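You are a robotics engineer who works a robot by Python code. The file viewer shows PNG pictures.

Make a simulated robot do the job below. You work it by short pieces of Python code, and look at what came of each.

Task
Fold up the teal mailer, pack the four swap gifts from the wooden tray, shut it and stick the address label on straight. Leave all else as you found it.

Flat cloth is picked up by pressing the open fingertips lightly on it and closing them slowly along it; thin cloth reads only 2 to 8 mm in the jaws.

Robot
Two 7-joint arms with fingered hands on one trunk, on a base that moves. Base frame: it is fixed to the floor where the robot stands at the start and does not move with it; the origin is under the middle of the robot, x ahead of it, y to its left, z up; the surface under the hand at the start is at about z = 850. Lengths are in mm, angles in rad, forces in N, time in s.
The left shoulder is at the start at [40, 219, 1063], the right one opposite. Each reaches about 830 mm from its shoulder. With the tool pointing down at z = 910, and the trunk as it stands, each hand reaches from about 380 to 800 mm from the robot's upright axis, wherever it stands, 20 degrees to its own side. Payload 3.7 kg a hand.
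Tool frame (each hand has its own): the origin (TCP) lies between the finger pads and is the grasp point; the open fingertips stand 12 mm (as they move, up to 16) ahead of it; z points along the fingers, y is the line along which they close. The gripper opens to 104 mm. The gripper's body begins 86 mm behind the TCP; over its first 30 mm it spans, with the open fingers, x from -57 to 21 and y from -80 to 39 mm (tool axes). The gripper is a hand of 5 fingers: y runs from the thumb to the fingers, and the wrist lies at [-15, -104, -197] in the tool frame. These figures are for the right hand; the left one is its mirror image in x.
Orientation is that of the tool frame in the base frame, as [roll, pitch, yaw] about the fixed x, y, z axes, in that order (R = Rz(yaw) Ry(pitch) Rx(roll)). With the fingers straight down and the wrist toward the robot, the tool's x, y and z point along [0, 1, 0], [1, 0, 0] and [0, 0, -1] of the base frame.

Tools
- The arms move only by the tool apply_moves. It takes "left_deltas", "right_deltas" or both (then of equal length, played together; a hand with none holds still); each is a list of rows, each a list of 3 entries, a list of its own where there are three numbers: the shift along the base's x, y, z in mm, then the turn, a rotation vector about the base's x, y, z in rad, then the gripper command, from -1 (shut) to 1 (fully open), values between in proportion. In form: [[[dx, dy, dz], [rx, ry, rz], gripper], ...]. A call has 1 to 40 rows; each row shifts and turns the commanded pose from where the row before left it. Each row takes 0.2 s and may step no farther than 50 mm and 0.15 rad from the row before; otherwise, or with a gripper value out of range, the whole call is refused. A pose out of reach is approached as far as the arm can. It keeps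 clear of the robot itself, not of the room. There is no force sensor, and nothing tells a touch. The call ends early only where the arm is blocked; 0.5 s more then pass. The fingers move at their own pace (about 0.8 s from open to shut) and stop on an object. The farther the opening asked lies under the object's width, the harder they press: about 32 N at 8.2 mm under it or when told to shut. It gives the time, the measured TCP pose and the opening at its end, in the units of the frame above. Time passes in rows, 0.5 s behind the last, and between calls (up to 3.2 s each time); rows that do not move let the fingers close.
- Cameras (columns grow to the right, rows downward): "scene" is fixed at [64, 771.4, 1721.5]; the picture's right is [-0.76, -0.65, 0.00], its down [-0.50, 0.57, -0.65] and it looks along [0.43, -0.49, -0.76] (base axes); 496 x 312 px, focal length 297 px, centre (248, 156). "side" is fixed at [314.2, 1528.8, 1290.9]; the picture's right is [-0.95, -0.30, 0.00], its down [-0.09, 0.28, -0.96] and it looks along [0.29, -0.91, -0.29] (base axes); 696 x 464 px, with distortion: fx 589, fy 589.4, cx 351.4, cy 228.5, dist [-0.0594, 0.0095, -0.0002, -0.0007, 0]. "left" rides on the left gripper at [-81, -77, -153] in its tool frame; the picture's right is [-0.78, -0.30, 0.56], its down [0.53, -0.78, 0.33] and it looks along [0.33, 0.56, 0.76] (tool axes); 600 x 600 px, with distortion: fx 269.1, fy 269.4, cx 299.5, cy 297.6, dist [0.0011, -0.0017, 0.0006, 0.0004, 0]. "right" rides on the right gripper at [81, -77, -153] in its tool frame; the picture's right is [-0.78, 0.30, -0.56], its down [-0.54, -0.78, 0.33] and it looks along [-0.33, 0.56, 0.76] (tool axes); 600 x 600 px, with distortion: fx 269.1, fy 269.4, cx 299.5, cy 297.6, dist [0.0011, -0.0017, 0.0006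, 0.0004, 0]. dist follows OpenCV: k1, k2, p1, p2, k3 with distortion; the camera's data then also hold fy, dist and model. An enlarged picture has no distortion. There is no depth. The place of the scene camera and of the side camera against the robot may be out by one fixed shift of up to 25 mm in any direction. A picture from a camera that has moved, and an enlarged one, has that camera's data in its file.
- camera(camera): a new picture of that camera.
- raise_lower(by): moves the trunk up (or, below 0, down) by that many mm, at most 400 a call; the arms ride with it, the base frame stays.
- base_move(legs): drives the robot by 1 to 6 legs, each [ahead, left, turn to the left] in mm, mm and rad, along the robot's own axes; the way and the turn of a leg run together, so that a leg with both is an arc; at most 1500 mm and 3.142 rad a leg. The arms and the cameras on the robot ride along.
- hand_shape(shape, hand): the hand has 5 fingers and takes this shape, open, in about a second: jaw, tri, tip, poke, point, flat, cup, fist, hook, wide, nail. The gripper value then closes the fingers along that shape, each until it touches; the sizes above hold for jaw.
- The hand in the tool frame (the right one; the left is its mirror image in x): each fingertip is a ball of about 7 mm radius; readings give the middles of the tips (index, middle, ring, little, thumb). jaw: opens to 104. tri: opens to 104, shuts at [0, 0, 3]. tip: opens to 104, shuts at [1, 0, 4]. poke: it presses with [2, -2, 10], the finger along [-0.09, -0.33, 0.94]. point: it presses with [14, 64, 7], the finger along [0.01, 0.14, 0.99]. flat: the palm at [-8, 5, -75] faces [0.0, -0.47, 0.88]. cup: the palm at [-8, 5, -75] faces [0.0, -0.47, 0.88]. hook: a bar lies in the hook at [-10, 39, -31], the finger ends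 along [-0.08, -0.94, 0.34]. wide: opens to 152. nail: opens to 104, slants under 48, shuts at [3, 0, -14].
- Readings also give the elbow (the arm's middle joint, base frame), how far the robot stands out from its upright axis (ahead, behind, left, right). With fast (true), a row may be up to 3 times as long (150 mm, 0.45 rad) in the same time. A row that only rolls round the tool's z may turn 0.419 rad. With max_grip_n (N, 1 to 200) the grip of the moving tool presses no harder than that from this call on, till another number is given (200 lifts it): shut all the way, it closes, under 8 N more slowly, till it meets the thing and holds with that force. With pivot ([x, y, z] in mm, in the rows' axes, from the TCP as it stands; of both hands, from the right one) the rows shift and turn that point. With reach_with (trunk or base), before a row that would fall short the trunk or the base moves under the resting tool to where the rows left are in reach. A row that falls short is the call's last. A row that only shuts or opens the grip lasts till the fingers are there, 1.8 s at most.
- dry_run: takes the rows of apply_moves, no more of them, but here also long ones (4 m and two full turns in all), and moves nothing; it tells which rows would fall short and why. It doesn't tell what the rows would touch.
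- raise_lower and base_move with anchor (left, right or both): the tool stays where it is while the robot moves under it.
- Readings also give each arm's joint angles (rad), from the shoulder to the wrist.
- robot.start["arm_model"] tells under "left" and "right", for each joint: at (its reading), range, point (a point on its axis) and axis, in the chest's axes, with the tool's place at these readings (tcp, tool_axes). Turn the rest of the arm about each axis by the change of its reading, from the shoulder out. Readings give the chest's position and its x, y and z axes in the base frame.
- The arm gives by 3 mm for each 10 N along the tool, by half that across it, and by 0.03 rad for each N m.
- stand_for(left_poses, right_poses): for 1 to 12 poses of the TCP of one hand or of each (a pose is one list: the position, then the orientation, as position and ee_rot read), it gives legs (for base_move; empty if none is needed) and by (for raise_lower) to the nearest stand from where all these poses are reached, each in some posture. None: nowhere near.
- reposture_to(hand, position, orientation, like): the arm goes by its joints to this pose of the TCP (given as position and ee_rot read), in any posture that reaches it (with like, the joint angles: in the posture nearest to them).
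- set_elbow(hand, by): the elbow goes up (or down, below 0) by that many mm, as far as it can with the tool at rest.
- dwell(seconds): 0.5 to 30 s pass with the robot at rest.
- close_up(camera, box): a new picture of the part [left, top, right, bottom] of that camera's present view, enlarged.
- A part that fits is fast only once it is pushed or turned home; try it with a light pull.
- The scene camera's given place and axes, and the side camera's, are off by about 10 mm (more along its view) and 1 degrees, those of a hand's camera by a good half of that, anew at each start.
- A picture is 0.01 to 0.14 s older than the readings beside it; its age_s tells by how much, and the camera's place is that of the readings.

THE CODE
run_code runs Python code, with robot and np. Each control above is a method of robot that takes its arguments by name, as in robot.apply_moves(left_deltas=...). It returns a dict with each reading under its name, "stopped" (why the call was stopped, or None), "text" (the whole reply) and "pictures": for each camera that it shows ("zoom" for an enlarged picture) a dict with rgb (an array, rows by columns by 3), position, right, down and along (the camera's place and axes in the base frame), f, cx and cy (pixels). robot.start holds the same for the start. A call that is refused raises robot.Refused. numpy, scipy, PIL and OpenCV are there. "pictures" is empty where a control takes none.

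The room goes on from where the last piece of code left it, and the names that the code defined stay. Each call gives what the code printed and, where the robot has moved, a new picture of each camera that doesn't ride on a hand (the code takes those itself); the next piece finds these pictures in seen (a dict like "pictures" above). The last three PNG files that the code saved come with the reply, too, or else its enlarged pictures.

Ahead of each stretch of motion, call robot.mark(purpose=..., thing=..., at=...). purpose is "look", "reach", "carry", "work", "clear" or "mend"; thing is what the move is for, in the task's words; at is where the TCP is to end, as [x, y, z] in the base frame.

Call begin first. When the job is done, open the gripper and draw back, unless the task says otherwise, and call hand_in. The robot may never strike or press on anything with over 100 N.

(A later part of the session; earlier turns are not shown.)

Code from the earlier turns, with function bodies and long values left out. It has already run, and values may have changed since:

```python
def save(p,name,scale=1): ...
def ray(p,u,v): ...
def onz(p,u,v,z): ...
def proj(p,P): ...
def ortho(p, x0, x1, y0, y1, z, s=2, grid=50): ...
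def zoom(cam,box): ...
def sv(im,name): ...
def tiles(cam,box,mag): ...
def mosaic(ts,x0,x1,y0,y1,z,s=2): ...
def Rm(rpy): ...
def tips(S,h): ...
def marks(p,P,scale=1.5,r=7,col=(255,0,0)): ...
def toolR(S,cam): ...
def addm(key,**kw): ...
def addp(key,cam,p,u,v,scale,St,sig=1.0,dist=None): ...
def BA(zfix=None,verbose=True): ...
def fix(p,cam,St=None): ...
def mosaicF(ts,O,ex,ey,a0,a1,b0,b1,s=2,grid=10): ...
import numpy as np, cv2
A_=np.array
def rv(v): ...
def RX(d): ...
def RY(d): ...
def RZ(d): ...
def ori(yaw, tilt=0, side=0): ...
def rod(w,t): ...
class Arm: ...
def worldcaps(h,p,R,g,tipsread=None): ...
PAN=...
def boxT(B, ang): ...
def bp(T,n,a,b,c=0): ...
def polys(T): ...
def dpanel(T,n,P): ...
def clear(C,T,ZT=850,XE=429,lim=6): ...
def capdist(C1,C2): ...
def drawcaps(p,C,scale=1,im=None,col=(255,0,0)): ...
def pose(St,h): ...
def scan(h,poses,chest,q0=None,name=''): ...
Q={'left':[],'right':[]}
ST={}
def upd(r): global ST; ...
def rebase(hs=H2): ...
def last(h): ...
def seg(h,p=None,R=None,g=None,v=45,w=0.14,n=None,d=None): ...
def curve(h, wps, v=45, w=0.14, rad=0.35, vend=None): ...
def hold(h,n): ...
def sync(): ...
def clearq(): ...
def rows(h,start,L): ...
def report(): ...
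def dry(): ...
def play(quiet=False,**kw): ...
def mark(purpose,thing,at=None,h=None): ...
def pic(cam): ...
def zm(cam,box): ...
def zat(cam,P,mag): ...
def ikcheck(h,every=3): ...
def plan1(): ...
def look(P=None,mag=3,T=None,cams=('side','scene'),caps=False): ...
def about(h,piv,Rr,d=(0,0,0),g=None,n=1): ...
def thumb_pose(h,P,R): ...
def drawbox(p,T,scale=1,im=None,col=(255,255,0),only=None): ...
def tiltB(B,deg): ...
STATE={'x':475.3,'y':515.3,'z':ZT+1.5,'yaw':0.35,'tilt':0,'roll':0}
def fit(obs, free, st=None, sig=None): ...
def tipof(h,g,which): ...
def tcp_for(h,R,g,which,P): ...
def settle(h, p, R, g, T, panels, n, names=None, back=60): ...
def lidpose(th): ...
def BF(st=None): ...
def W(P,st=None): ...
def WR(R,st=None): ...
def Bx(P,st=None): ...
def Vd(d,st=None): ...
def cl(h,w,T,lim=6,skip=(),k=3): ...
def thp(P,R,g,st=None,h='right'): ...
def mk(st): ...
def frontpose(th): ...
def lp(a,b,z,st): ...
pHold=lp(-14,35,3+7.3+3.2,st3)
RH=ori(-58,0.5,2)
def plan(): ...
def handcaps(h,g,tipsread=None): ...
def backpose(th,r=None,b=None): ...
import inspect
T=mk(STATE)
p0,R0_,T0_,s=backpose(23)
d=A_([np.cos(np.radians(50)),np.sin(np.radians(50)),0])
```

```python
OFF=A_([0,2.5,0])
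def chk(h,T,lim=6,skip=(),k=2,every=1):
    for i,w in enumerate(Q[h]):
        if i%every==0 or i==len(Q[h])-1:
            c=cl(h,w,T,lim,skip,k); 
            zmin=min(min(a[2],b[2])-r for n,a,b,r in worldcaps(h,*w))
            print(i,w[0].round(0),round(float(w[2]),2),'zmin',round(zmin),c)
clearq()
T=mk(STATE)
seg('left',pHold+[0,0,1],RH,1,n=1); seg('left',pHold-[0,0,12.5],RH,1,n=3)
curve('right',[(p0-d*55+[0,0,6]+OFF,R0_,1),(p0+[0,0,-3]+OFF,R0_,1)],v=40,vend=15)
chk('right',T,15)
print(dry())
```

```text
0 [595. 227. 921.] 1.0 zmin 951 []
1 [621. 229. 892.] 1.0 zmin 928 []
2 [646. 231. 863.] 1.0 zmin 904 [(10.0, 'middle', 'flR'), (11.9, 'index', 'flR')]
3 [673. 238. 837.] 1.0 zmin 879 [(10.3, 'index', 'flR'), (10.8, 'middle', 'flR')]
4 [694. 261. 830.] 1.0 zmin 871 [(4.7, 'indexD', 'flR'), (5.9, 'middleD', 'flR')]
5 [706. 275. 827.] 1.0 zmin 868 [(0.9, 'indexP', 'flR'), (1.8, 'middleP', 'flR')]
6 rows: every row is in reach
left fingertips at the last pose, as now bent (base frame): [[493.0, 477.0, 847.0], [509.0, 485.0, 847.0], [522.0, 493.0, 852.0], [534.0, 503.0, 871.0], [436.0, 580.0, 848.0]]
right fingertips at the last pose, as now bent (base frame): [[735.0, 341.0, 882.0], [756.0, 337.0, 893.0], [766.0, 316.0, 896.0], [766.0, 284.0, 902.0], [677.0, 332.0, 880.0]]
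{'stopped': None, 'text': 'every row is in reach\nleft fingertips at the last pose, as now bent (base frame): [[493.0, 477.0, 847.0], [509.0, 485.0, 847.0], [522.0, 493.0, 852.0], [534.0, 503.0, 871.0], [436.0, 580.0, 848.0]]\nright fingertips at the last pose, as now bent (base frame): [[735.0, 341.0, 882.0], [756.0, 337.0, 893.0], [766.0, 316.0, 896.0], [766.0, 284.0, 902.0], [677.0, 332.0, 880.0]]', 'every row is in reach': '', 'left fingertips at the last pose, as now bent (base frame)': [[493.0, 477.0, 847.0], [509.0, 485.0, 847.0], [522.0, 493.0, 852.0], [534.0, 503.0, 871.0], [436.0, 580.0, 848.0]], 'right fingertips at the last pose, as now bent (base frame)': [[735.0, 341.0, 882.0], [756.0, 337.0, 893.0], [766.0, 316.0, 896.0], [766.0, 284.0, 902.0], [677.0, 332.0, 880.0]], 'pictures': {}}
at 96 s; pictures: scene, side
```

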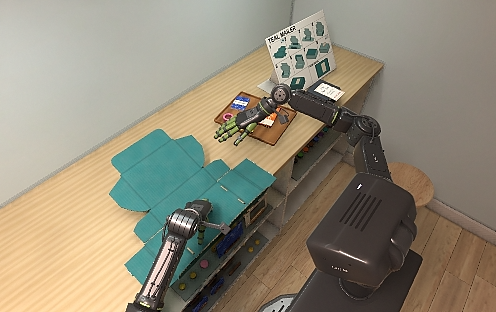

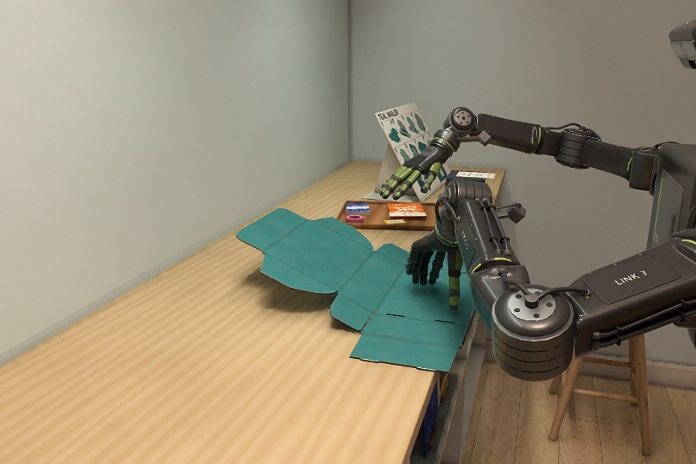

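```python
clearq()
seg('left',pHold+[0,0,1],RH,1,n=1); seg('left',pHold-[0,0,12.5],RH,1,n=3)
curve('right',[(p0-d*68+[0,0,6]+OFF,R0_,1),(p0+[0,0,-3]+OFF,R0_,1)],v=38,vend=15)
mark('reach','mailer back wall and lid',h='right')
play()
clearq()
for th in [27,33,40,47,54,61,68,75]:
    p,R,Tt,s=backpose(th); Q['right'].append((p+OFF,R,1))
mark('work','mailer back wall',h='right')
play()
T=mk(dict(STATE,back=75))
sv(look(W([40,0,80]),1.6,T,('side','scene')),'a.png')
```

```text
l at [468.4 528.2 862.6] off [ 0.4 -1.7 12.9] [-0.9 -1.5 -0.1] w 102.4 q [ 1.21  0.57 -1.15  1.9   1.17 -1.21  0.2 ] elb [297.6, 884.0, 975.4]
r at [704.6 270.7 828.2] off [-1.7 -4.5  1.7] [0.4 0.1 0.1] w 0.0 q [ 1.18  0.72 -1.18  0.98  2.18 -0.59 -1.29] elb [283.9, 94.2, 973.6]
t 98.7 stopped None chest [1.7, 503.4, 1063.7]
l at [469.4 529.4 861.5] off [ 1.4 -0.5 11.8] [-0.4 -0.9  0.1] w 94.4 q [ 1.23  0.57 -1.17  1.89  1.18 -1.21  0.2 ] elb [298.3, 880.8, 978.2]
r at [672.3 328.8 928.3] off [-1.6 -1.8 -0. ] [-0.   0.3  0.1] w 0.0 q [ 1.48  0.62 -1.3   0.91  2.16 -1.04 -1.25] elb [314.2, 116.5, 1045.4]
t 100.8 stopped None chest [2.6, 502.7, 1062.3]
at 101 s; pictures: scene, side, a.png
```

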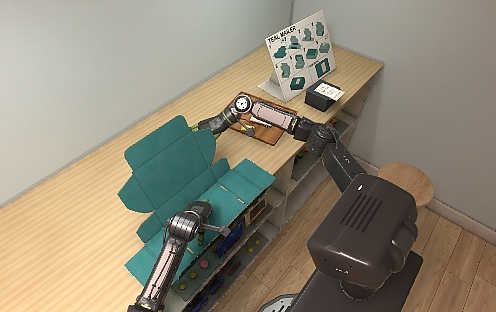

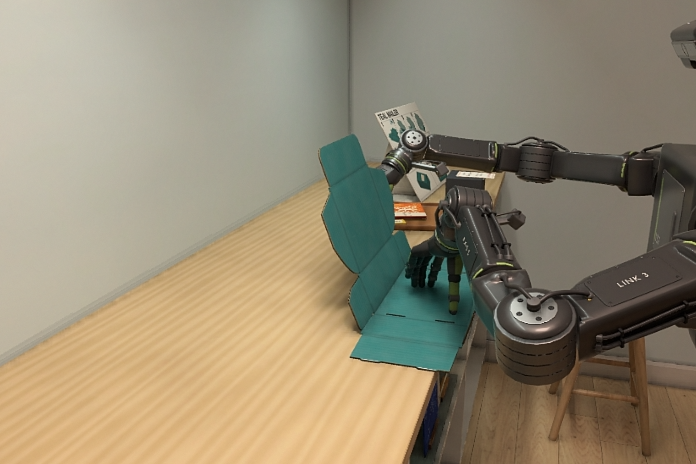

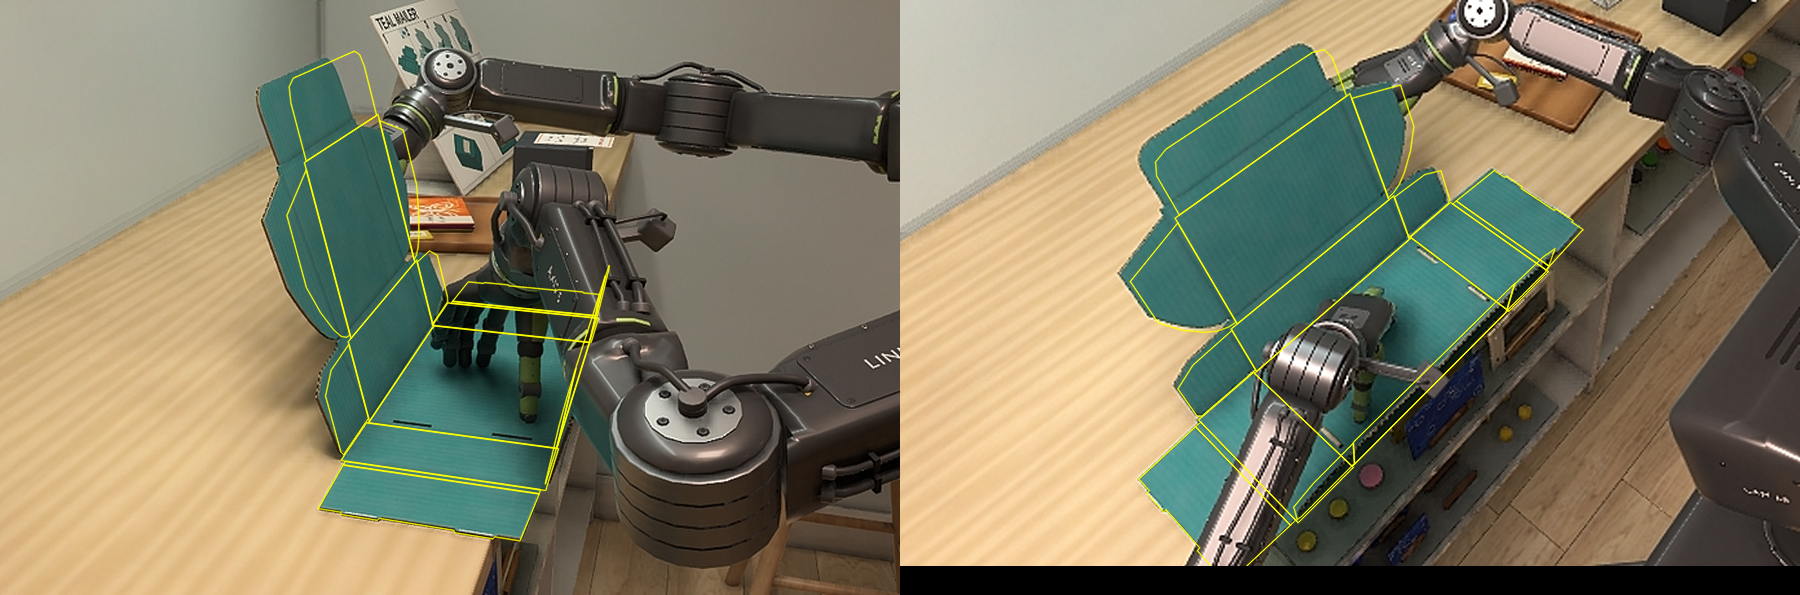

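```python
clearq()
for th in [82,89,96,102,107]:
    p,R,Tt,s=backpose(th); Q['right'].append((p+OFF,R,1))
mark('work','mailer back wall',h='right')
play()
T=mk(dict(STATE,back=107))
sv(look(W([20,0,90]),1.6,T,('side','scene')),'a.png')
```

```text
l at [470.8 525.7 862.8] off [ 2.8 -4.2 13.1] [-0.6 -1.2 -0. ] w 93.0 q [ 1.23  0.57 -1.17  1.89  1.18 -1.2   0.2 ] elb [303.2, 882.8, 978.8]
r at [593.8 339.2 953.6] off [ 0.5 -3.4 -0.9] [0.3 0.  0. ] w 0.0 q [ 1.49  0.76 -1.25  1.22  2.16 -1.18 -1.24] elb [290.1, 80.5, 1051.4]
t 102.4 stopped None chest [2.7, 502.2, 1062.3]
at 103 s; pictures: scene, side, a.png
```

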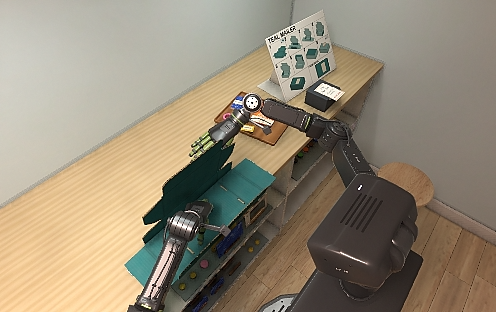

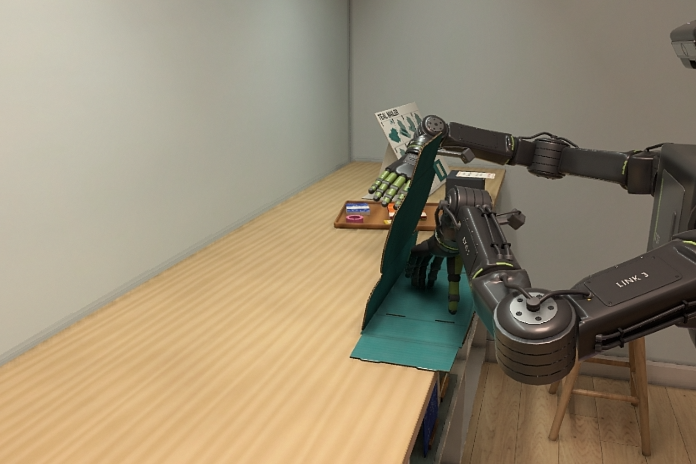

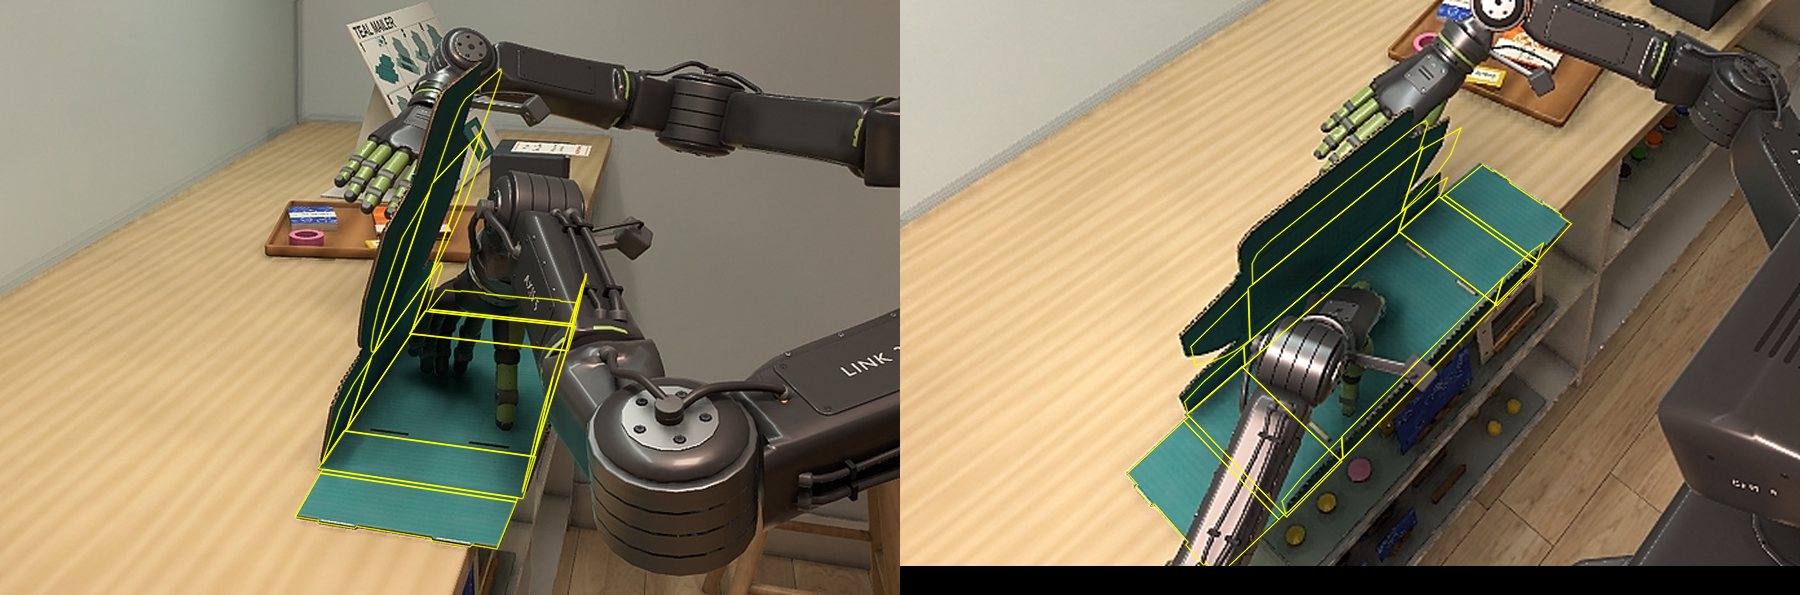

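```python
print({k:(np.round(v[2],1).tolist() if len(v)>2 else None) for k,v in T.items()} if len(T['floor'])>2 else [type(x) for x in T['floor']])
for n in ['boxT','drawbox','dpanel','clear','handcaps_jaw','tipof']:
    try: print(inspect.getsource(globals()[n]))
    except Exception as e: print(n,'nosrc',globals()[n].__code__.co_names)
T=mk(dict(STATE,back=99,lid=5))
sv(look(W([60,80,100]),2.2,T,('side','scene')),'a.png')
```

```text
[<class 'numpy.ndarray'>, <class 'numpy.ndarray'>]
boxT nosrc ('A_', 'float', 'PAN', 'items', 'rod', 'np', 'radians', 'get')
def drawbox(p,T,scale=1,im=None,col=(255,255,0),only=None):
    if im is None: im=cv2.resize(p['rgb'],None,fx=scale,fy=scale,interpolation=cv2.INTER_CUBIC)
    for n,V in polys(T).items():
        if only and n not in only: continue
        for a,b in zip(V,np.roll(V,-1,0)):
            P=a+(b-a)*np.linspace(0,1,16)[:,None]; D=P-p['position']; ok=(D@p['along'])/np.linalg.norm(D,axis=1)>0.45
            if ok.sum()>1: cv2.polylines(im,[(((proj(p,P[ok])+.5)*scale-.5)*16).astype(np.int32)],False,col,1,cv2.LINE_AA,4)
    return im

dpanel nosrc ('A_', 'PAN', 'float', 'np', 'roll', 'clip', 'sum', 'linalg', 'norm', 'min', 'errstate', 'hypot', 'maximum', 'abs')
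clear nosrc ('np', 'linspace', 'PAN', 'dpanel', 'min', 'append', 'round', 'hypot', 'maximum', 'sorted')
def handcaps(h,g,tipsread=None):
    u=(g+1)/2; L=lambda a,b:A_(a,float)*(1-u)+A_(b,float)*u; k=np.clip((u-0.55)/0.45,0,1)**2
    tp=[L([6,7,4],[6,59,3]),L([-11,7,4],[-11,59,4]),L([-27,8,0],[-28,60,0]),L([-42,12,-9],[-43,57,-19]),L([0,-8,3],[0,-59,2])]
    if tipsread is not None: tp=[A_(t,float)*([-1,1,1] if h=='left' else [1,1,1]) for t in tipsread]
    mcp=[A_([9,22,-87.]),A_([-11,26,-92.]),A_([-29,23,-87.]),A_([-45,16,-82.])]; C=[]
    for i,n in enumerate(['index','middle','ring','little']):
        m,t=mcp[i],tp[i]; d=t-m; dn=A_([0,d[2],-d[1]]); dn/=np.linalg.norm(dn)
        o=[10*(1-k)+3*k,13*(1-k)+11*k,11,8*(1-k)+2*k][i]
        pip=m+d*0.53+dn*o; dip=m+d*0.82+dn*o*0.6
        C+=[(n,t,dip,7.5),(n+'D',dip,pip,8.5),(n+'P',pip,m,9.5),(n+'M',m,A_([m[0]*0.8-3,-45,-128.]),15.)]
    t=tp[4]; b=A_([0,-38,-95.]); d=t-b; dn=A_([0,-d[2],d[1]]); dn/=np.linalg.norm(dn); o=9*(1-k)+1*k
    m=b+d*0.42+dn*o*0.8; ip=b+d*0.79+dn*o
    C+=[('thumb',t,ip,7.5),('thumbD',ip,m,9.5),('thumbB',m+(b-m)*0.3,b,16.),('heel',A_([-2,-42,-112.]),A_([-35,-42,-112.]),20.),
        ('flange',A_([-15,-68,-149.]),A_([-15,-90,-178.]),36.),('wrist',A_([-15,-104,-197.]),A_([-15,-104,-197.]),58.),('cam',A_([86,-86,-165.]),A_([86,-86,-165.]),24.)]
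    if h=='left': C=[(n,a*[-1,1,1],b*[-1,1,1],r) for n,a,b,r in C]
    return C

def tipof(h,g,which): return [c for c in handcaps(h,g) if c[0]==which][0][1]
at 105 s; pictures: a.png
```

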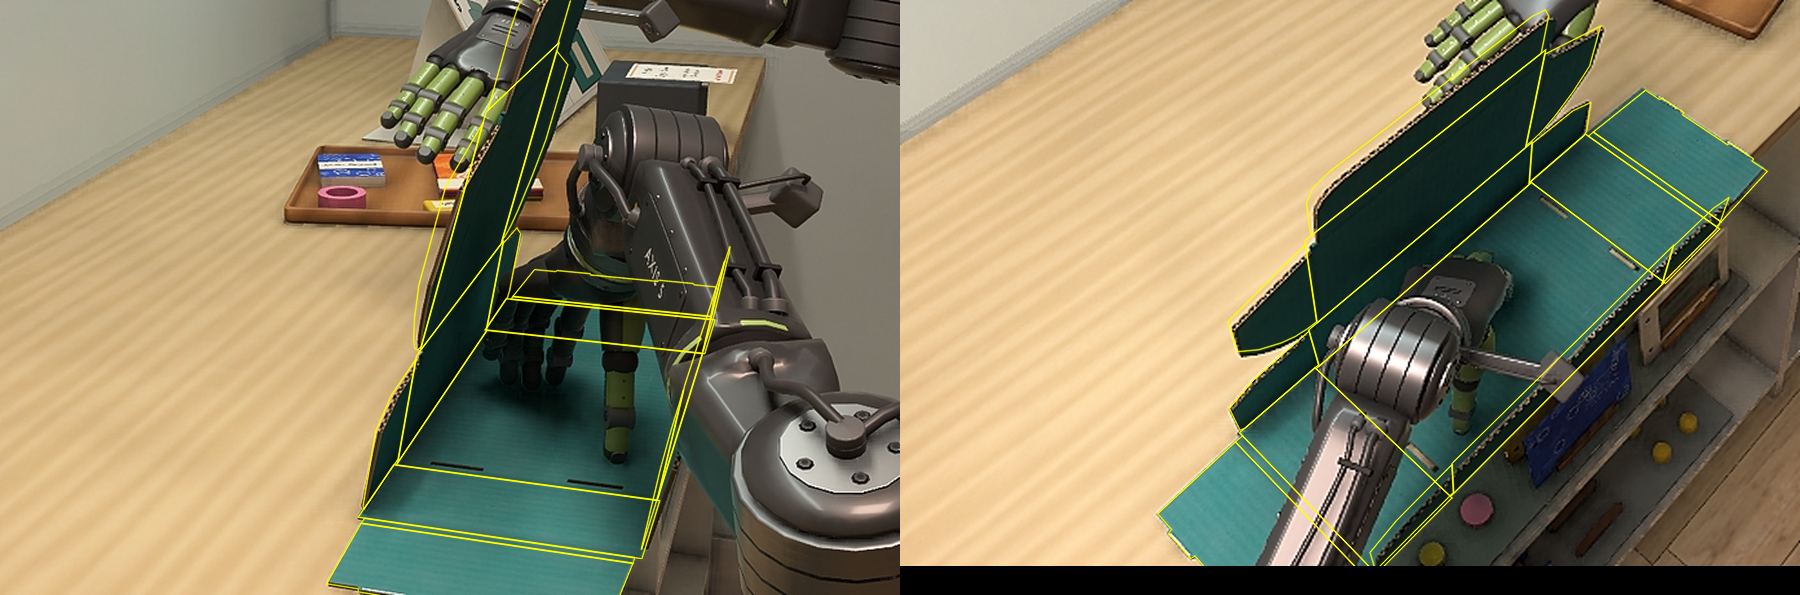

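```python
print({k:np.round(v[-1],1).tolist() if isinstance(v,(list,tuple)) else v for k,v in PAN.items()})
print(PAN['beR'],PAN['lid'])
print('left tips',[Bx(t).round(0) for t in tips(ST,'left')])
```

```text
{'floor': [[-81.4, -125.7], [81.4, -125.7], [81.4, 125.7], [-81.4, 125.7]], 'front': [[-81.4, -122.6], [-156.4, -122.6], [-156.4, 122.6], [-81.4, 122.6]], 'back': [[81.4, -122.6], [156.4, -122.6], [156.4, 122.6], [81.4, 122.6]], 'lid': [[156.4, -114.5], [315.4, -114.5], [315.4, 114.5], [156.4, 114.5]], 'tuck': [[315.4, -109.5], [366.0, -109.5], [379.0, -104.0], [384.3, -90.0], [384.3, 90.0], [379.0, 104.0], [366.0, 109.5], [315.4, 109.5]], 'feL': [[-84.5, 122.6], [-84.5, 196.0], [-89.0, 200.0], [-138.5, 200.0], [-151.0, 175.0], [-154.0, 122.6]], 'beL': [[84.5, 122.6], [84.5, 196.0], [89.0, 200.0], [138.5, 200.0], [151.0, 175.0], [154.0, 122.6]], 'outL': [[-83.0, 125.7], [-83.0, 200.8], [83.0, 200.8], [83.0, 125.7]], 'spL': [[-79.0, 200.8], [-79.0, 207.6], [79.0, 207.6], [79.0, 200.8]], 'inL': [[-79.0, 207.6], [-76.0, 280.6], [-58.0, 280.6], [-57.0, 283.7], [-29.0, 283.7], [-28.0, 280.6], [28.0, 280.6], [29.0, 283.7], [57.0, 283.7], [58.0, 280.6], [76.0, 280.6], [79.0, 207.6]], 'flL': [[159.5, 114.5], [161.0, 124.0], [166.0, 135.0], [176.0, 147.0], [198.0, 165.0], [225.0, 180.0], [286.0, 180.0], [309.0, 114.5]], 'feR': [[-84.5, -122.6], [-84.5, -196.0], [-89.0, -200.0], [-138.5, -200.0], [-151.0, -175.0], [-154.0, -122.6]], 'beR': [[84.5, -122.6], [84.5, -196.0], [89.0, -200.0], [138.5, -200.0], [151.0, -175.0], [154.0, -122.6]], 'outR': [[-83.0, -125.7], [-83.0, -200.8], [83.0, -200.8], [83.0, -125.7]], 'spR': [[-79.0, -200.8], [-79.0, -207.6], [79.0, -207.6], [79.0, -200.8]], 'inR': [[-79.0, -207.6], [-76.0, -280.6], [-58.0, -280.6], [-57.0, -283.7], [-29.0, -283.7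], [-28.0, -280.6], [28.0, -280.6], [29.0, -283.7], [57.0, -283.7], [58.0, -280.6], [76.0, -280.6], [79.0, -207.6]], 'flR': [[159.5, -114.5], [161.0, -124.0], [166.0, -135.0], [176.0, -147.0], [198.0, -165.0], [225.0, -180.0], [286.0, -180.0], [309.0, -114.5]]}
('back', (0, -122.6), (-1, 0), [(84.5, -122.6), (84.5, -196), (89, -200), (138.5, -200), (151, -175), (154, -122.6)]) ('back', (156.4, 0), (0, -1), [(156.4, -114.5), (315.4, -114.5), (315.4, 114.5), (156.4, 114.5)])
left tips [array([ 11., -23.,  12.]), array([ 27., -16.,  12.]), array([39., -5., 17.]), array([50.,  5., 36.]), array([-48.,  81.,  10.])]
at 105 s; pictures: none, as the robot has not moved
```

```python
Ts=[mk(dict(STATE,back=th,lid=l)) for th,l in [(50,0),(70,3),(90,6),(105,8),(115,8),(122,8),(128,7),(134,6),(140,5),(143,8)]]
def sweepcl(h,w,Ts,skip=('floor','inL','spL','outL','table')):
    out=[]
    for T_ in Ts:
        c=cl(h,w,T_,40,skip,1); out+=c
    return sorted(out)[:3]
for yaw,tilt,side in [(-15,0.5,-5),(-15,0.5,0),(-15,0.5,2),(-10,0.5,-5),(-20,0.5,2),(-5,0.5,-8)]:
    R=WR(ori(yaw,tilt,side)); p=tcp_for('left',R,1,'thumb',W([-42,256,8.8]))
    tp=[Bx(p+R@tipof('left',1,n)).round(0).tolist() for n in ['index','middle','ring','little','thumb']]
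    print(yaw,tilt,side,p.round(0),tp,sweepcl('left',(p,R,1),Ts))
def backpose2(th,lid=None):
    r=np.interp(th,[50,60,80,90,110,125,140],[140,155,182,180,158,128,96]); b=np.interp(th,[50,75,100],[-136,-114,-104])
    lid=np.interp(th,[50,110,125,140],[0,8,6,3]) if lid is None else lid
    u=np.clip((th-23)/52,0,1); v=np.clip((th-30)/75,0,1); T=mk(dict(STATE,back=th,lid=lid)); w=np.clip((th-100)/40,0,1)
    R=WR(RY(-(18-4*u+22*w))@ori(50+36*v,17-2*u))
    p=tcp_for('right',R,1,'thumb',bp(T,'lid',81.4+r,b,-9)); p,s=settle('right',p,R,1,T,['flR','lid','beR','back','tuck'],T['lid'][0][:,2],None,70)
    return p,R,T,s
for th in [50,60,70,80,90,100,110,120,130,135,140]:
    p,R,Tt,s=backpose2(th); print(th,p.round(0),round(s,1),cl('right',(p,R,1),Tt,lim=8,k=4), (p+R@A_([-15,-104,-197])).round(0))
```

```text
-15 0.5 -5 [503. 736. 861.] [[70.0, 220.0, 9.0], [75.0, 236.0, 7.0], [80.0, 252.0, 9.0], [81.0, 269.0, 27.0], [-42.0, 256.0, 9.0]] [(12.1, 'index', 'beL'), (12.1, 'index', 'beL'), (12.1, 'index', 'beL')]
-15 0.5 0 [503. 736. 861.] [[70.0, 220.0, 9.0], [75.0, 236.0, 8.0], [80.0, 252.0, 12.0], [81.0, 268.0, 31.0], [-42.0, 256.0, 9.0]] [(12.0, 'indexD', 'beL'), (12.0, 'indexD', 'beL'), (12.2, 'index', 'beL')]
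-15 0.5 2 [503. 736. 861.] [[70.0, 220.0, 9.0], [75.0, 236.0, 8.0], [80.0, 252.0, 13.0], [81.0, 267.0, 32.0], [-42.0, 256.0, 9.0]] [(11.3, 'indexP', 'beL'), (11.4, 'indexD', 'beL'), (11.4, 'indexD', 'beL')]
-10 0.5 -5 [504. 741. 861.] [[73.0, 230.0, 9.0], [76.0, 246.0, 7.0], [80.0, 263.0, 9.0], [80.0, 280.0, 27.0], [-42.0, 256.0, 9.0]] [(17.1, 'cam', 'flL'), (21.2, 'cam', 'flL'), (21.8, 'cam', 'flL')]
-20 0.5 2 [502. 731. 861.] [[67.0, 210.0, 9.0], [73.0, 226.0, 8.0], [79.0, 242.0, 13.0], [81.0, 256.0, 32.0], [-42.0, 256.0, 9.0]] [(2.2, 'indexD', 'beL'), (2.3, 'indexD', 'beL'), (2.5, 'indexD', 'beL')]
-5 0.5 -8 [505. 746. 861.] [[75.0, 240.0, 10.0], [77.0, 256.0, 6.0], [79.0, 274.0, 8.0], [77.0, 291.0, 25.0], [-42.0, 256.0, 9.0]] [(18.0, 'cam', 'flL'), (19.3, 'cam', 'flL'), (25.4, 'cam', 'flL')]
50 [719. 300. 893.] 18.8 [(0.0, 'thumbD', 'flR'), (1.5, 'indexM', 'flR'), (6.9, 'indexP', 'flR')] [ 611.  160. 1030.]
60 [711. 311. 927.] 17.3 [(-0.1, 'thumbD', 'flR'), (4.1, 'indexM', 'flR'), (4.2, 'thumbB', 'flR')] [ 616.  167. 1070.]
70 [692. 322. 958.] 14.9 [(0.0, 'thumbB', 'flR'), (3.4, 'thumbD', 'flR')] [ 611.  175. 1106.]
80 [660. 332. 985.] 7.1 [(0.0, 'thumbB', 'flR'), (1.8, 'thumbD', 'flR'), (3.8, 'thumb', 'flR'), (6.4, 'thumb', 'lid')] [ 592.  183. 1137.]
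90 [625. 340. 988.] 2.2 [(0.0, 'thumbD', 'flR'), (2.0, 'thumb', 'flR'), (2.0, 'thumb', 'lid'), (5.4, 'thumbB', 'flR')] [ 570.  189. 1143.]
100 [596. 348. 975.] 0 [(-0.0, 'thumb', 'lid'), (1.0, 'thumbD', 'flR'), (1.3, 'thumb', 'flR'), (4.9, 'thumbD', 'lid')] [ 553.  196. 1133.]
110 [576. 350. 963.] 0 [(0.0, 'thumb', 'lid'), (2.0, 'thumb', 'flR'), (2.7, 'thumbD', 'flR'), (6.1, 'thumbD', 'lid')] [ 524.  199. 1118.]
120 [568. 350. 942.] 0.0 [(-0.0, 'thumb', 'lid'), (2.2, 'thumb', 'flR'), (3.1, 'thumbD', 'flR'), (6.4, 'thumbD', 'lid')] [ 501.  199. 1092.]
130 [566. 350. 922.] 0.0 [(-0.0, 'thumb', 'lid'), (2.3, 'thumb', 'flR'), (3.5, 'thumbD', 'flR'), (6.7, 'thumbD', 'lid')] [ 486.  199. 1065.]
135 [568. 350. 912.] 0 [(0.0, 'thumb', 'lid'), (2.4, 'thumb', 'flR'), (3.7, 'thumbD', 'flR'), (6.8, 'thumbD', 'lid')] [ 481.  199. 1051.]
140 [571. 350. 903.] 0 [(0.0, 'thumb', 'lid'), (2.5, 'thumb', 'flR'), (3.8, 'thumbD', 'flR'), (6.9, 'thumbD', 'lid')] [ 477.  199. 1038.]
at 105 s; pictures: none, as the robot has not moved
```

```python
clearq()
for th in [112,116]:
    p,R,Tt,s=backpose(th); Q['right'].append((p+OFF,R,1))
hold('right',1)
for th in [108,97,86,75,65,56,49,44]:
    p,R,Tt,s=backpose2(th,0); 
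    p1,R1,_,_=backpose(th); k=np.clip((100-th)/45,0,1)
    Q['right'].append((p1*(1-k)+p*k+OFF,R,1))
print([w[0].round(0).tolist() for w in Q['right']])
r=dry()
if 'every row' in r['text']:
    mark('work','mailer back wall',h='right')
    play()
T=mk(dict(STATE,back=48))
sv(look(W([60,0,70]),1.6,T,('side','scene')),'a.png')
```

```text
[[581.0, 343.0, 951.0], [571.0, 343.0, 947.0], [571.0, 343.0, 947.0], [591.0, 343.0, 954.0], [617.0, 340.0, 955.0], [645.0, 336.0, 958.0], [680.0, 331.0, 951.0], [701.0, 319.0, 934.0], [716.0, 309.0, 912.0], [721.0, 302.0, 891.0], [727.0, 301.0, 879.0]]
11 rows: every row is in reach
right fingertips at the last pose, as now bent (base frame): [[749.0, 374.0, 934.0], [773.0, 372.0, 945.0], [785.0, 353.0, 950.0], [787.0, 319.0, 952.0], [704.0, 353.0, 937.0]]
l at [470.6 525.5 863.2] off [ 2.6 -4.4 13.5] [-0.6 -1.1 -0.2] w 93.1 q [ 1.23  0.57 -1.17  1.89  1.18 -1.2   0.2 ] elb [298.1, 883.1, 979.6]
r at [726.5 297.7 879.5] off [-0.2 -3.2  0.2] [0.4 0.  0.2] w 0.0 q [ 1.34  0.57 -1.19  0.76  2.13 -0.83 -1.3 ] elb [320.8, 135.3, 1005.4]
t 109.4 stopped None chest [3.0, 503.2, 1063.1]
at 110 s; pictures: scene, side, a.png
```

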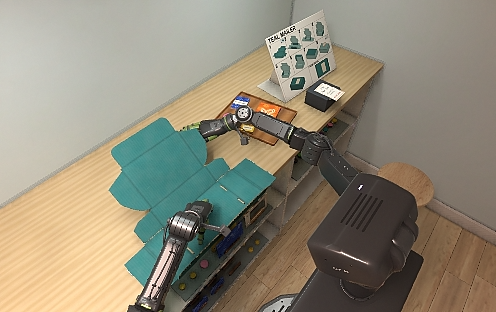

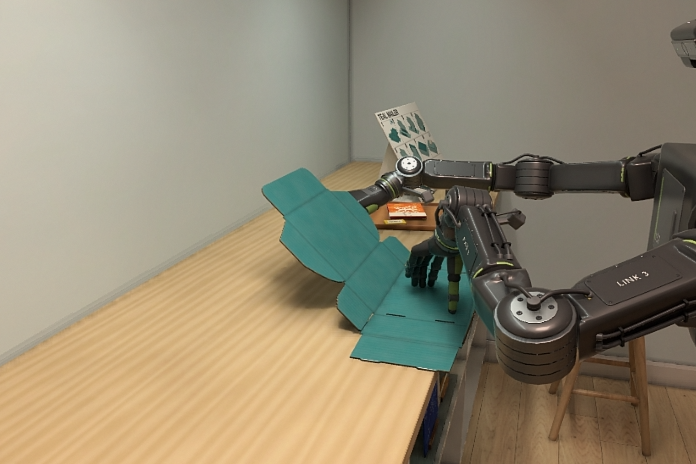

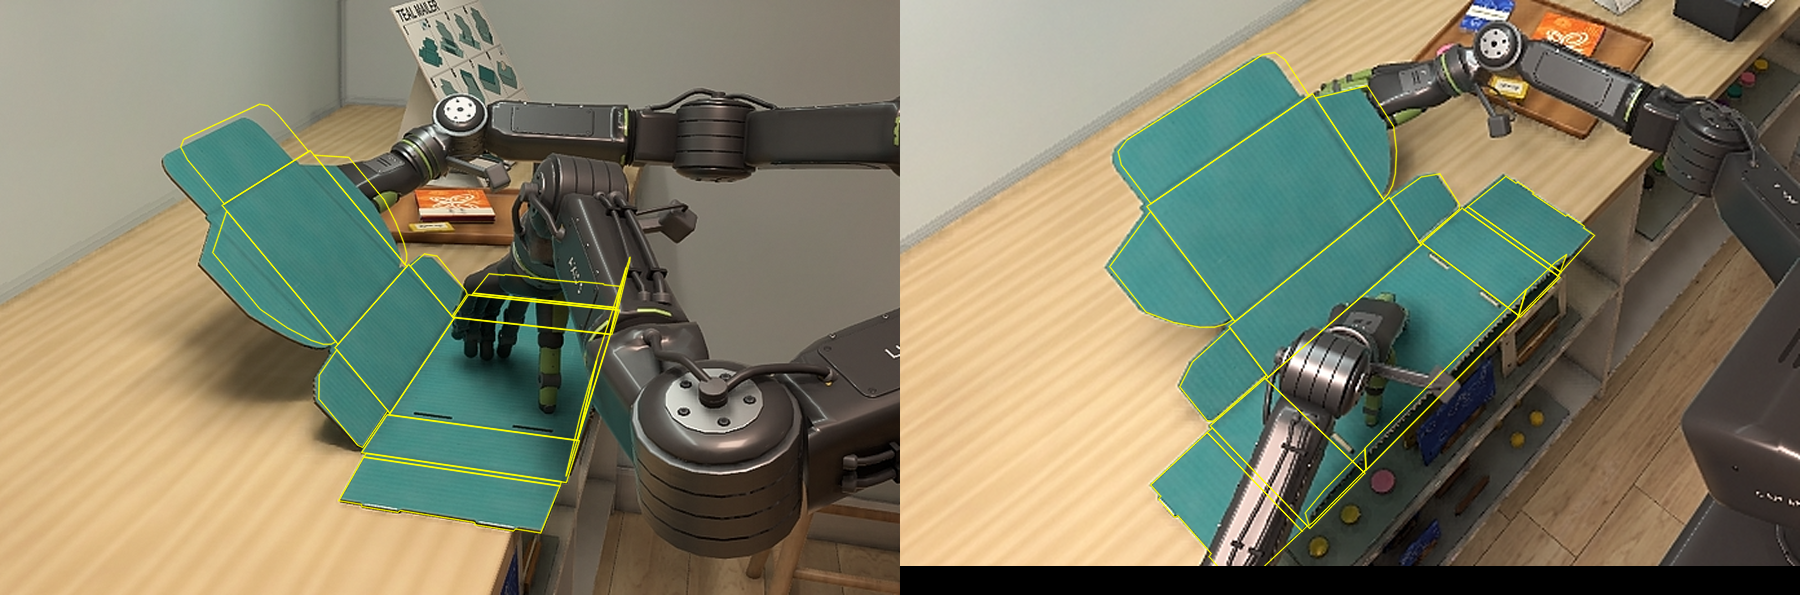

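```python
T=mk(dict(STATE,back=45,lid=-1))
sv(look(None,1,T,('left','right')),'a.png')
print([Bx(t).round(0) for t in tips(ST,'right')],[dpanel(T,'flR',A_(t)[None]).round(1) for t in tips(ST,'right')])
```

```text
[array([ 264., -120.,   86.]), array([ 287., -121.,   95.]), array([ 300., -140.,  100.]), array([ 303., -176.,  100.]), array([ 213., -138.,   85.])] [array([66.3]), array([75.7]), array([81.6]), array([87.4]), array([32.1])]
at 112 s; pictures: a.png
```

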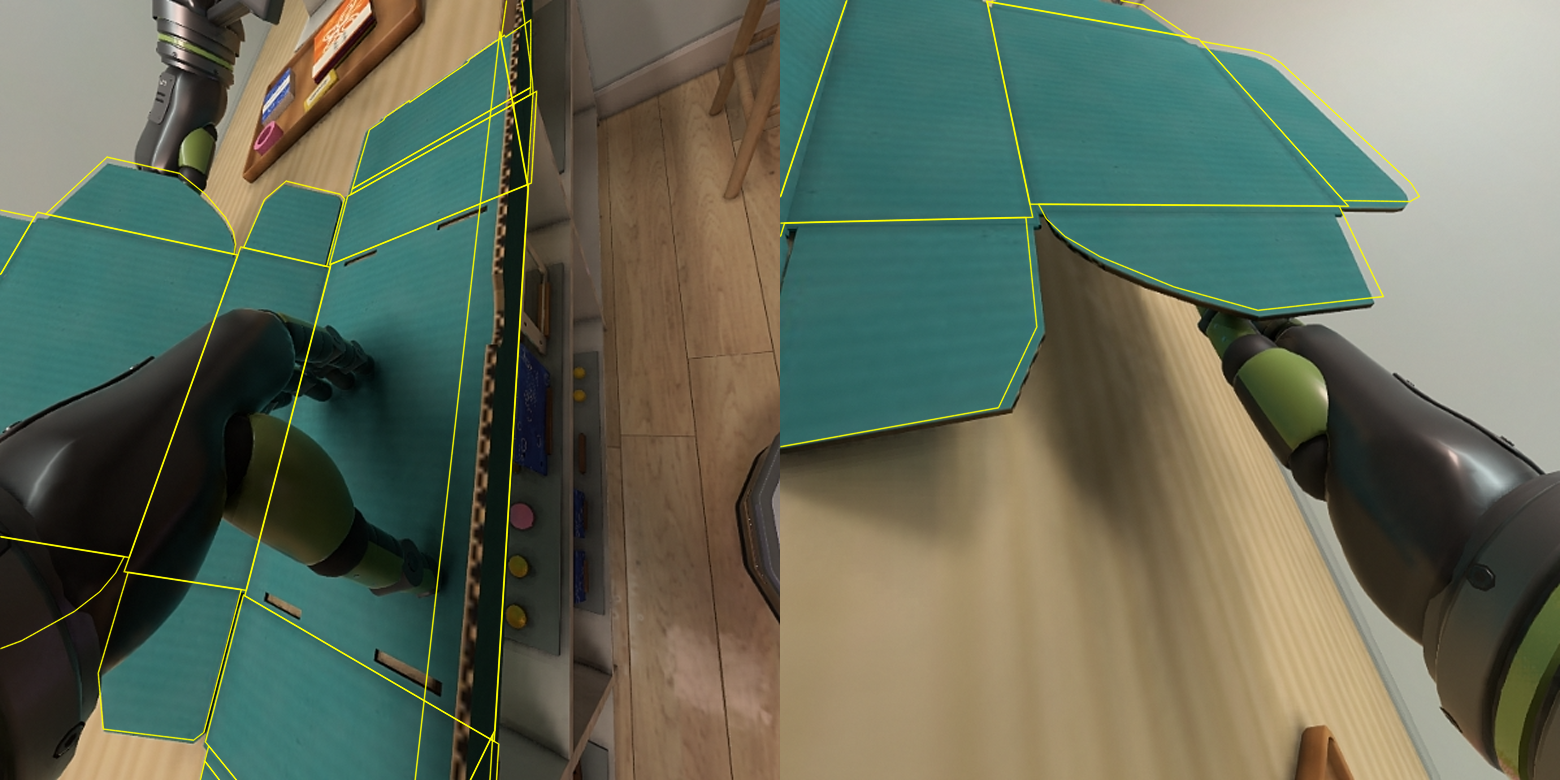

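```python
STATE.update(back=45,lid=-1)
T=mk(STATE)
RS=WR(ori(-15,0.5,-3)); pS=tcp_for('left',RS,1,'thumb',W([-47,256,8.8]))+OFF
print([Bx(pS-OFF+RS@tipof('left',1,n)).round(0).tolist() for n in ['index','middle','ring','little','thumb']])
clearq()
curve('left',[(pHold+[0,0,6],RH,1),(pHold+[4,40,24],RH,1),(pS+[0,-20,24],RS,1),(pS+[0,0,3],RS,1)],v=42,vend=12)
seg('left',pS-[0,0,14.5],RS,1,n=3)
chk('left',T,10,skip=('table',))
r=dry()
```

```text
[[65.0, 220.0, 9.0], [70.0, 236.0, 7.0], [75.0, 252.0, 10.0], [76.0, 269.0, 29.0], [-47.0, 256.0, 9.0]]
0 [470. 549. 877.] 1.0 zmin 866 []
1 [474. 583. 886.] 1.0 zmin 876 []
2 [479. 608. 886.] 1.0 zmin 875 []
3 [483. 634. 886.] 1.0 zmin 875 []
4 [488. 659. 885.] 1.0 zmin 875 []
5 [492. 684. 885.] 1.0 zmin 874 []
6 [497. 709. 885.] 1.0 zmin 874 []
7 [498. 729. 874.] 1.0 zmin 862 [(9.9, 'middle', 'inL')]
8 [498. 739. 864.] 1.0 zmin 852 [(-0.2, 'middle', 'inL'), (1.3, 'thumb', 'inL')]
9 [498. 739. 858.] 1.0 zmin 846 [(-6.1, 'middle', 'inL'), (-4.5, 'thumb', 'inL')]
10 [498. 739. 852.] 1.0 zmin 841 [(-7.5, 'index', 'inL'), (-7.5, 'middle', 'inL')]
11 [498. 739. 846.] 1.0 zmin 835 [(-7.5, 'index', 'inL'), (-7.5, 'middle', 'inL')]
12 rows: every row is in reach
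left fingertips at the last pose, as now bent (base frame): [[553.0, 716.0, 846.0], [558.0, 732.0, 843.0], [562.0, 748.0, 846.0], [565.0, 764.0, 864.0], [441.0, 753.0, 845.0]]
at 114 s; pictures: scene, side
```

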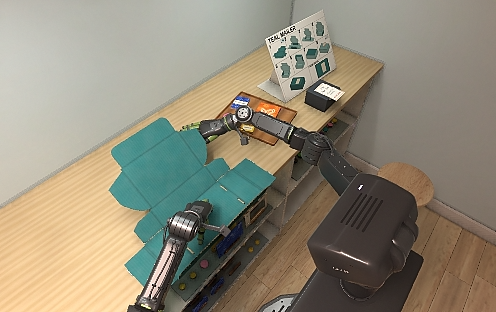

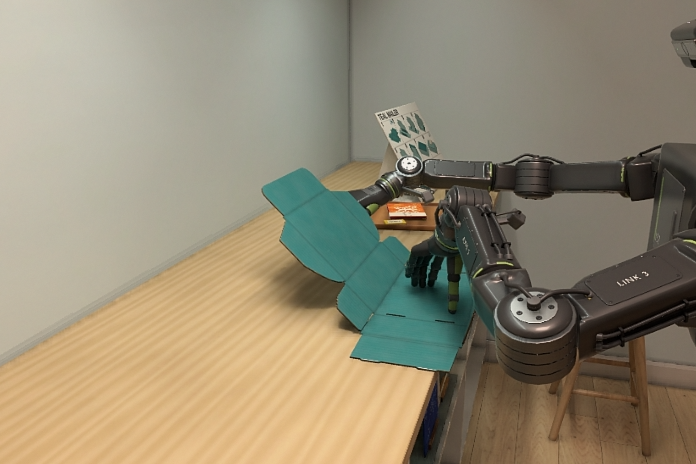

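```python
clearq()
seg('left',pHold+[0,0,8],RH,1,n=1)
curve('left',[(pHold+[4,30,24],RH,1),(pS+[0,-20,24],RS,1),(pS+[0,0,3],RS,1)],v=42,vend=12)
seg('left',pS-[0,0,13],RS,1,n=3)
mark('reach','mailer, left side panel (hold)',h='left')
play()
clearq()
for th in [52,60,68,76,84,92,100]:
    p,R,Tt,s=backpose2(th); Q['right'].append((p+OFF,R,1))
r=dry()
if 'every row' in r['text']:
    mark('work','mailer back wall',h='right')
    play()
T=mk(dict(STATE,back=92,lid=6))
sv(look(W([30,0,70]),1.6,T,('side','scene')),'a.png')
```

```text
l at [500.1 738.1 862.6] off [ 1.8 -0.4 14.8] [ 0.1 -1.9  0.1] w 99.7 q [ 1.09  1.05 -1.01  1.99  1.06 -1.19  0.62] elb [197.3, 991.9, 996.8]
r at [726.1 297.9 880.8] off [-0.6 -3.   1.5] [ 0.5 -0.1  0.2] w 0.0 q [ 1.34  0.56 -1.19  0.75  2.13 -0.83 -1.3 ] elb [320.3, 131.7, 1009.1]
t 116.6 stopped None chest [0.9, 502.0, 1064.8]
7 rows: every row is in reach
right fingertips at the last pose, as now bent (base frame): [[584.0, 434.0, 1018.0], [606.0, 443.0, 1026.0], [625.0, 432.0, 1033.0], [643.0, 403.0, 1039.0], [547.0, 394.0, 1025.0]]
l at [498.9 737.5 861.3] off [ 0.6 -1.  13.5] [ 0.3 -1.8  0. ] w 93.8 q [ 1.13  1.06 -1.04  1.99  1.08 -1.19  0.62] elb [194.0, 995.3, 997.5]
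r at [595.6 346.5 974.5] off [ 0. -4. -0.] [0.2 0.  0.1] w 0.0 q [ 1.54  0.75 -1.26  1.23  2.15 -1.16 -1.17] elb [294.7, 84.4, 1061.4]
t 119.3 stopped None chest [-0.9, 503.9, 1060.7]
at 119 s; pictures: scene, side, a.png
```

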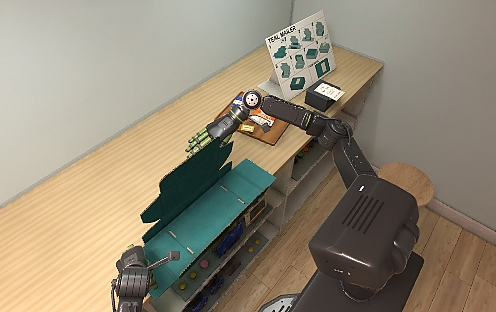

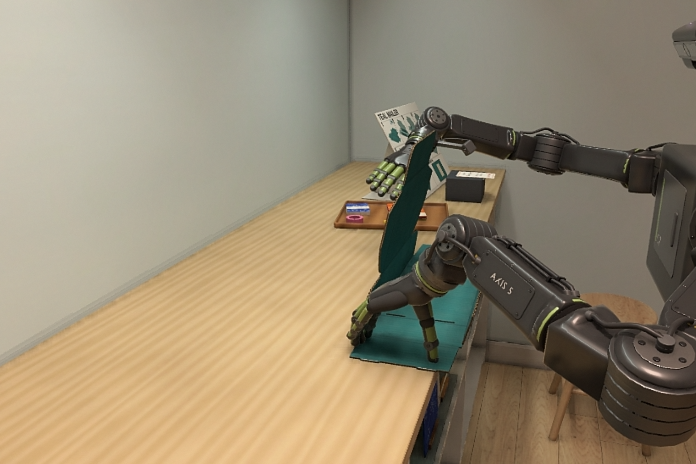

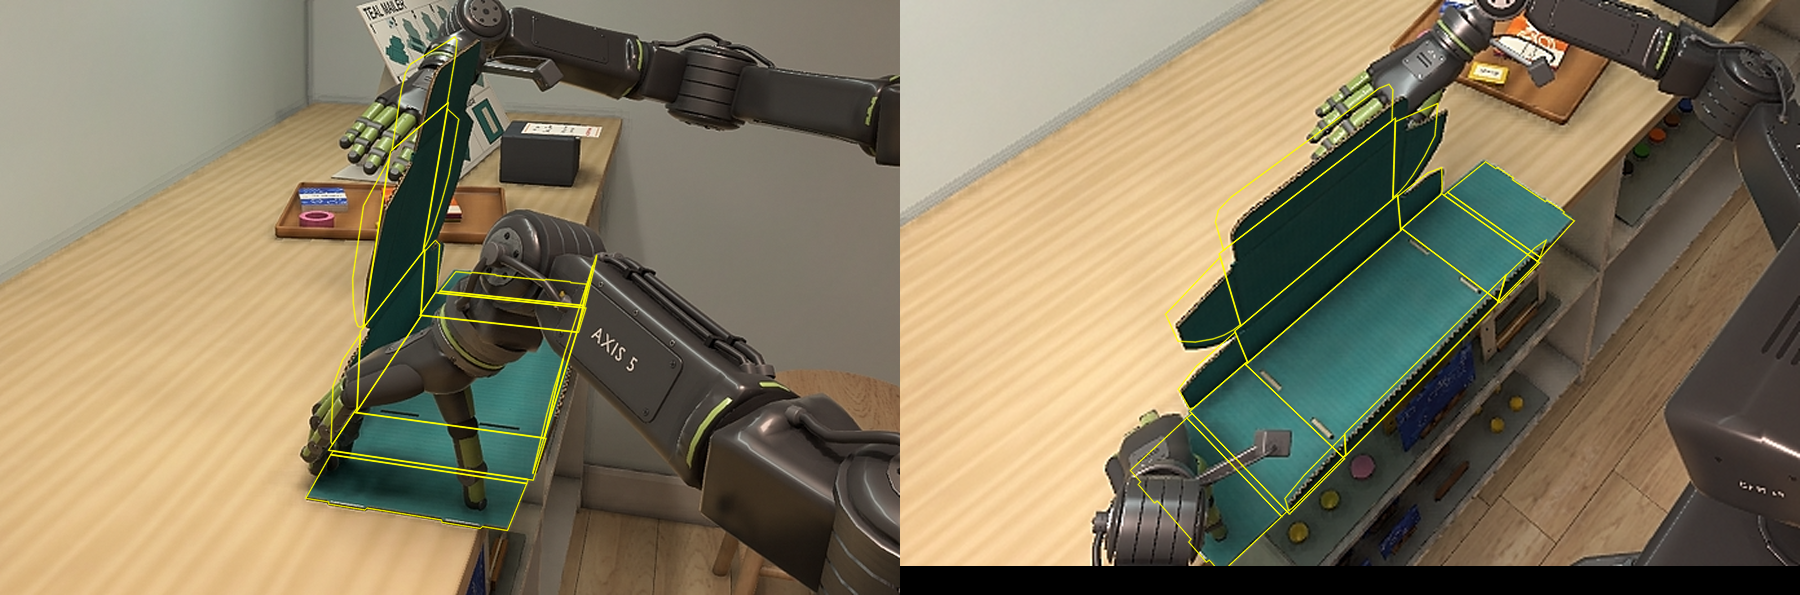

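```python
clearq()
for th in [106,112,118,124,130]:
    p,R,Tt,s=backpose2(th); Q['right'].append((p+OFF,R,1))
mark('work','mailer back wall',h='right')
play()
T=mk(dict(STATE,back=126,lid=6))
sv(look(W([0,0,70]),1.8,T,('side','scene')),'a.png')
```

```text
l at [498.9 737.4 861.4] off [ 0.6 -1.1 13.6] [ 0.2 -1.5 -0. ] w 93.9 q [ 1.13  1.06 -1.05  1.99  1.08 -1.19  0.62] elb [192.1, 994.4, 997.9]
r at [566.1 351.  923.7] off [-0.3 -1.8  2. ] [0.3 0.1 0.3] w 0.0 q [ 1.38  0.96 -1.29  1.61  2.07 -0.81 -1.33] elb [243.0, 39.9, 1033.7]
t 121.0 stopped None chest [-0.5, 502.1, 1060.1]
at 121 s; pictures: scene, side, a.png
```

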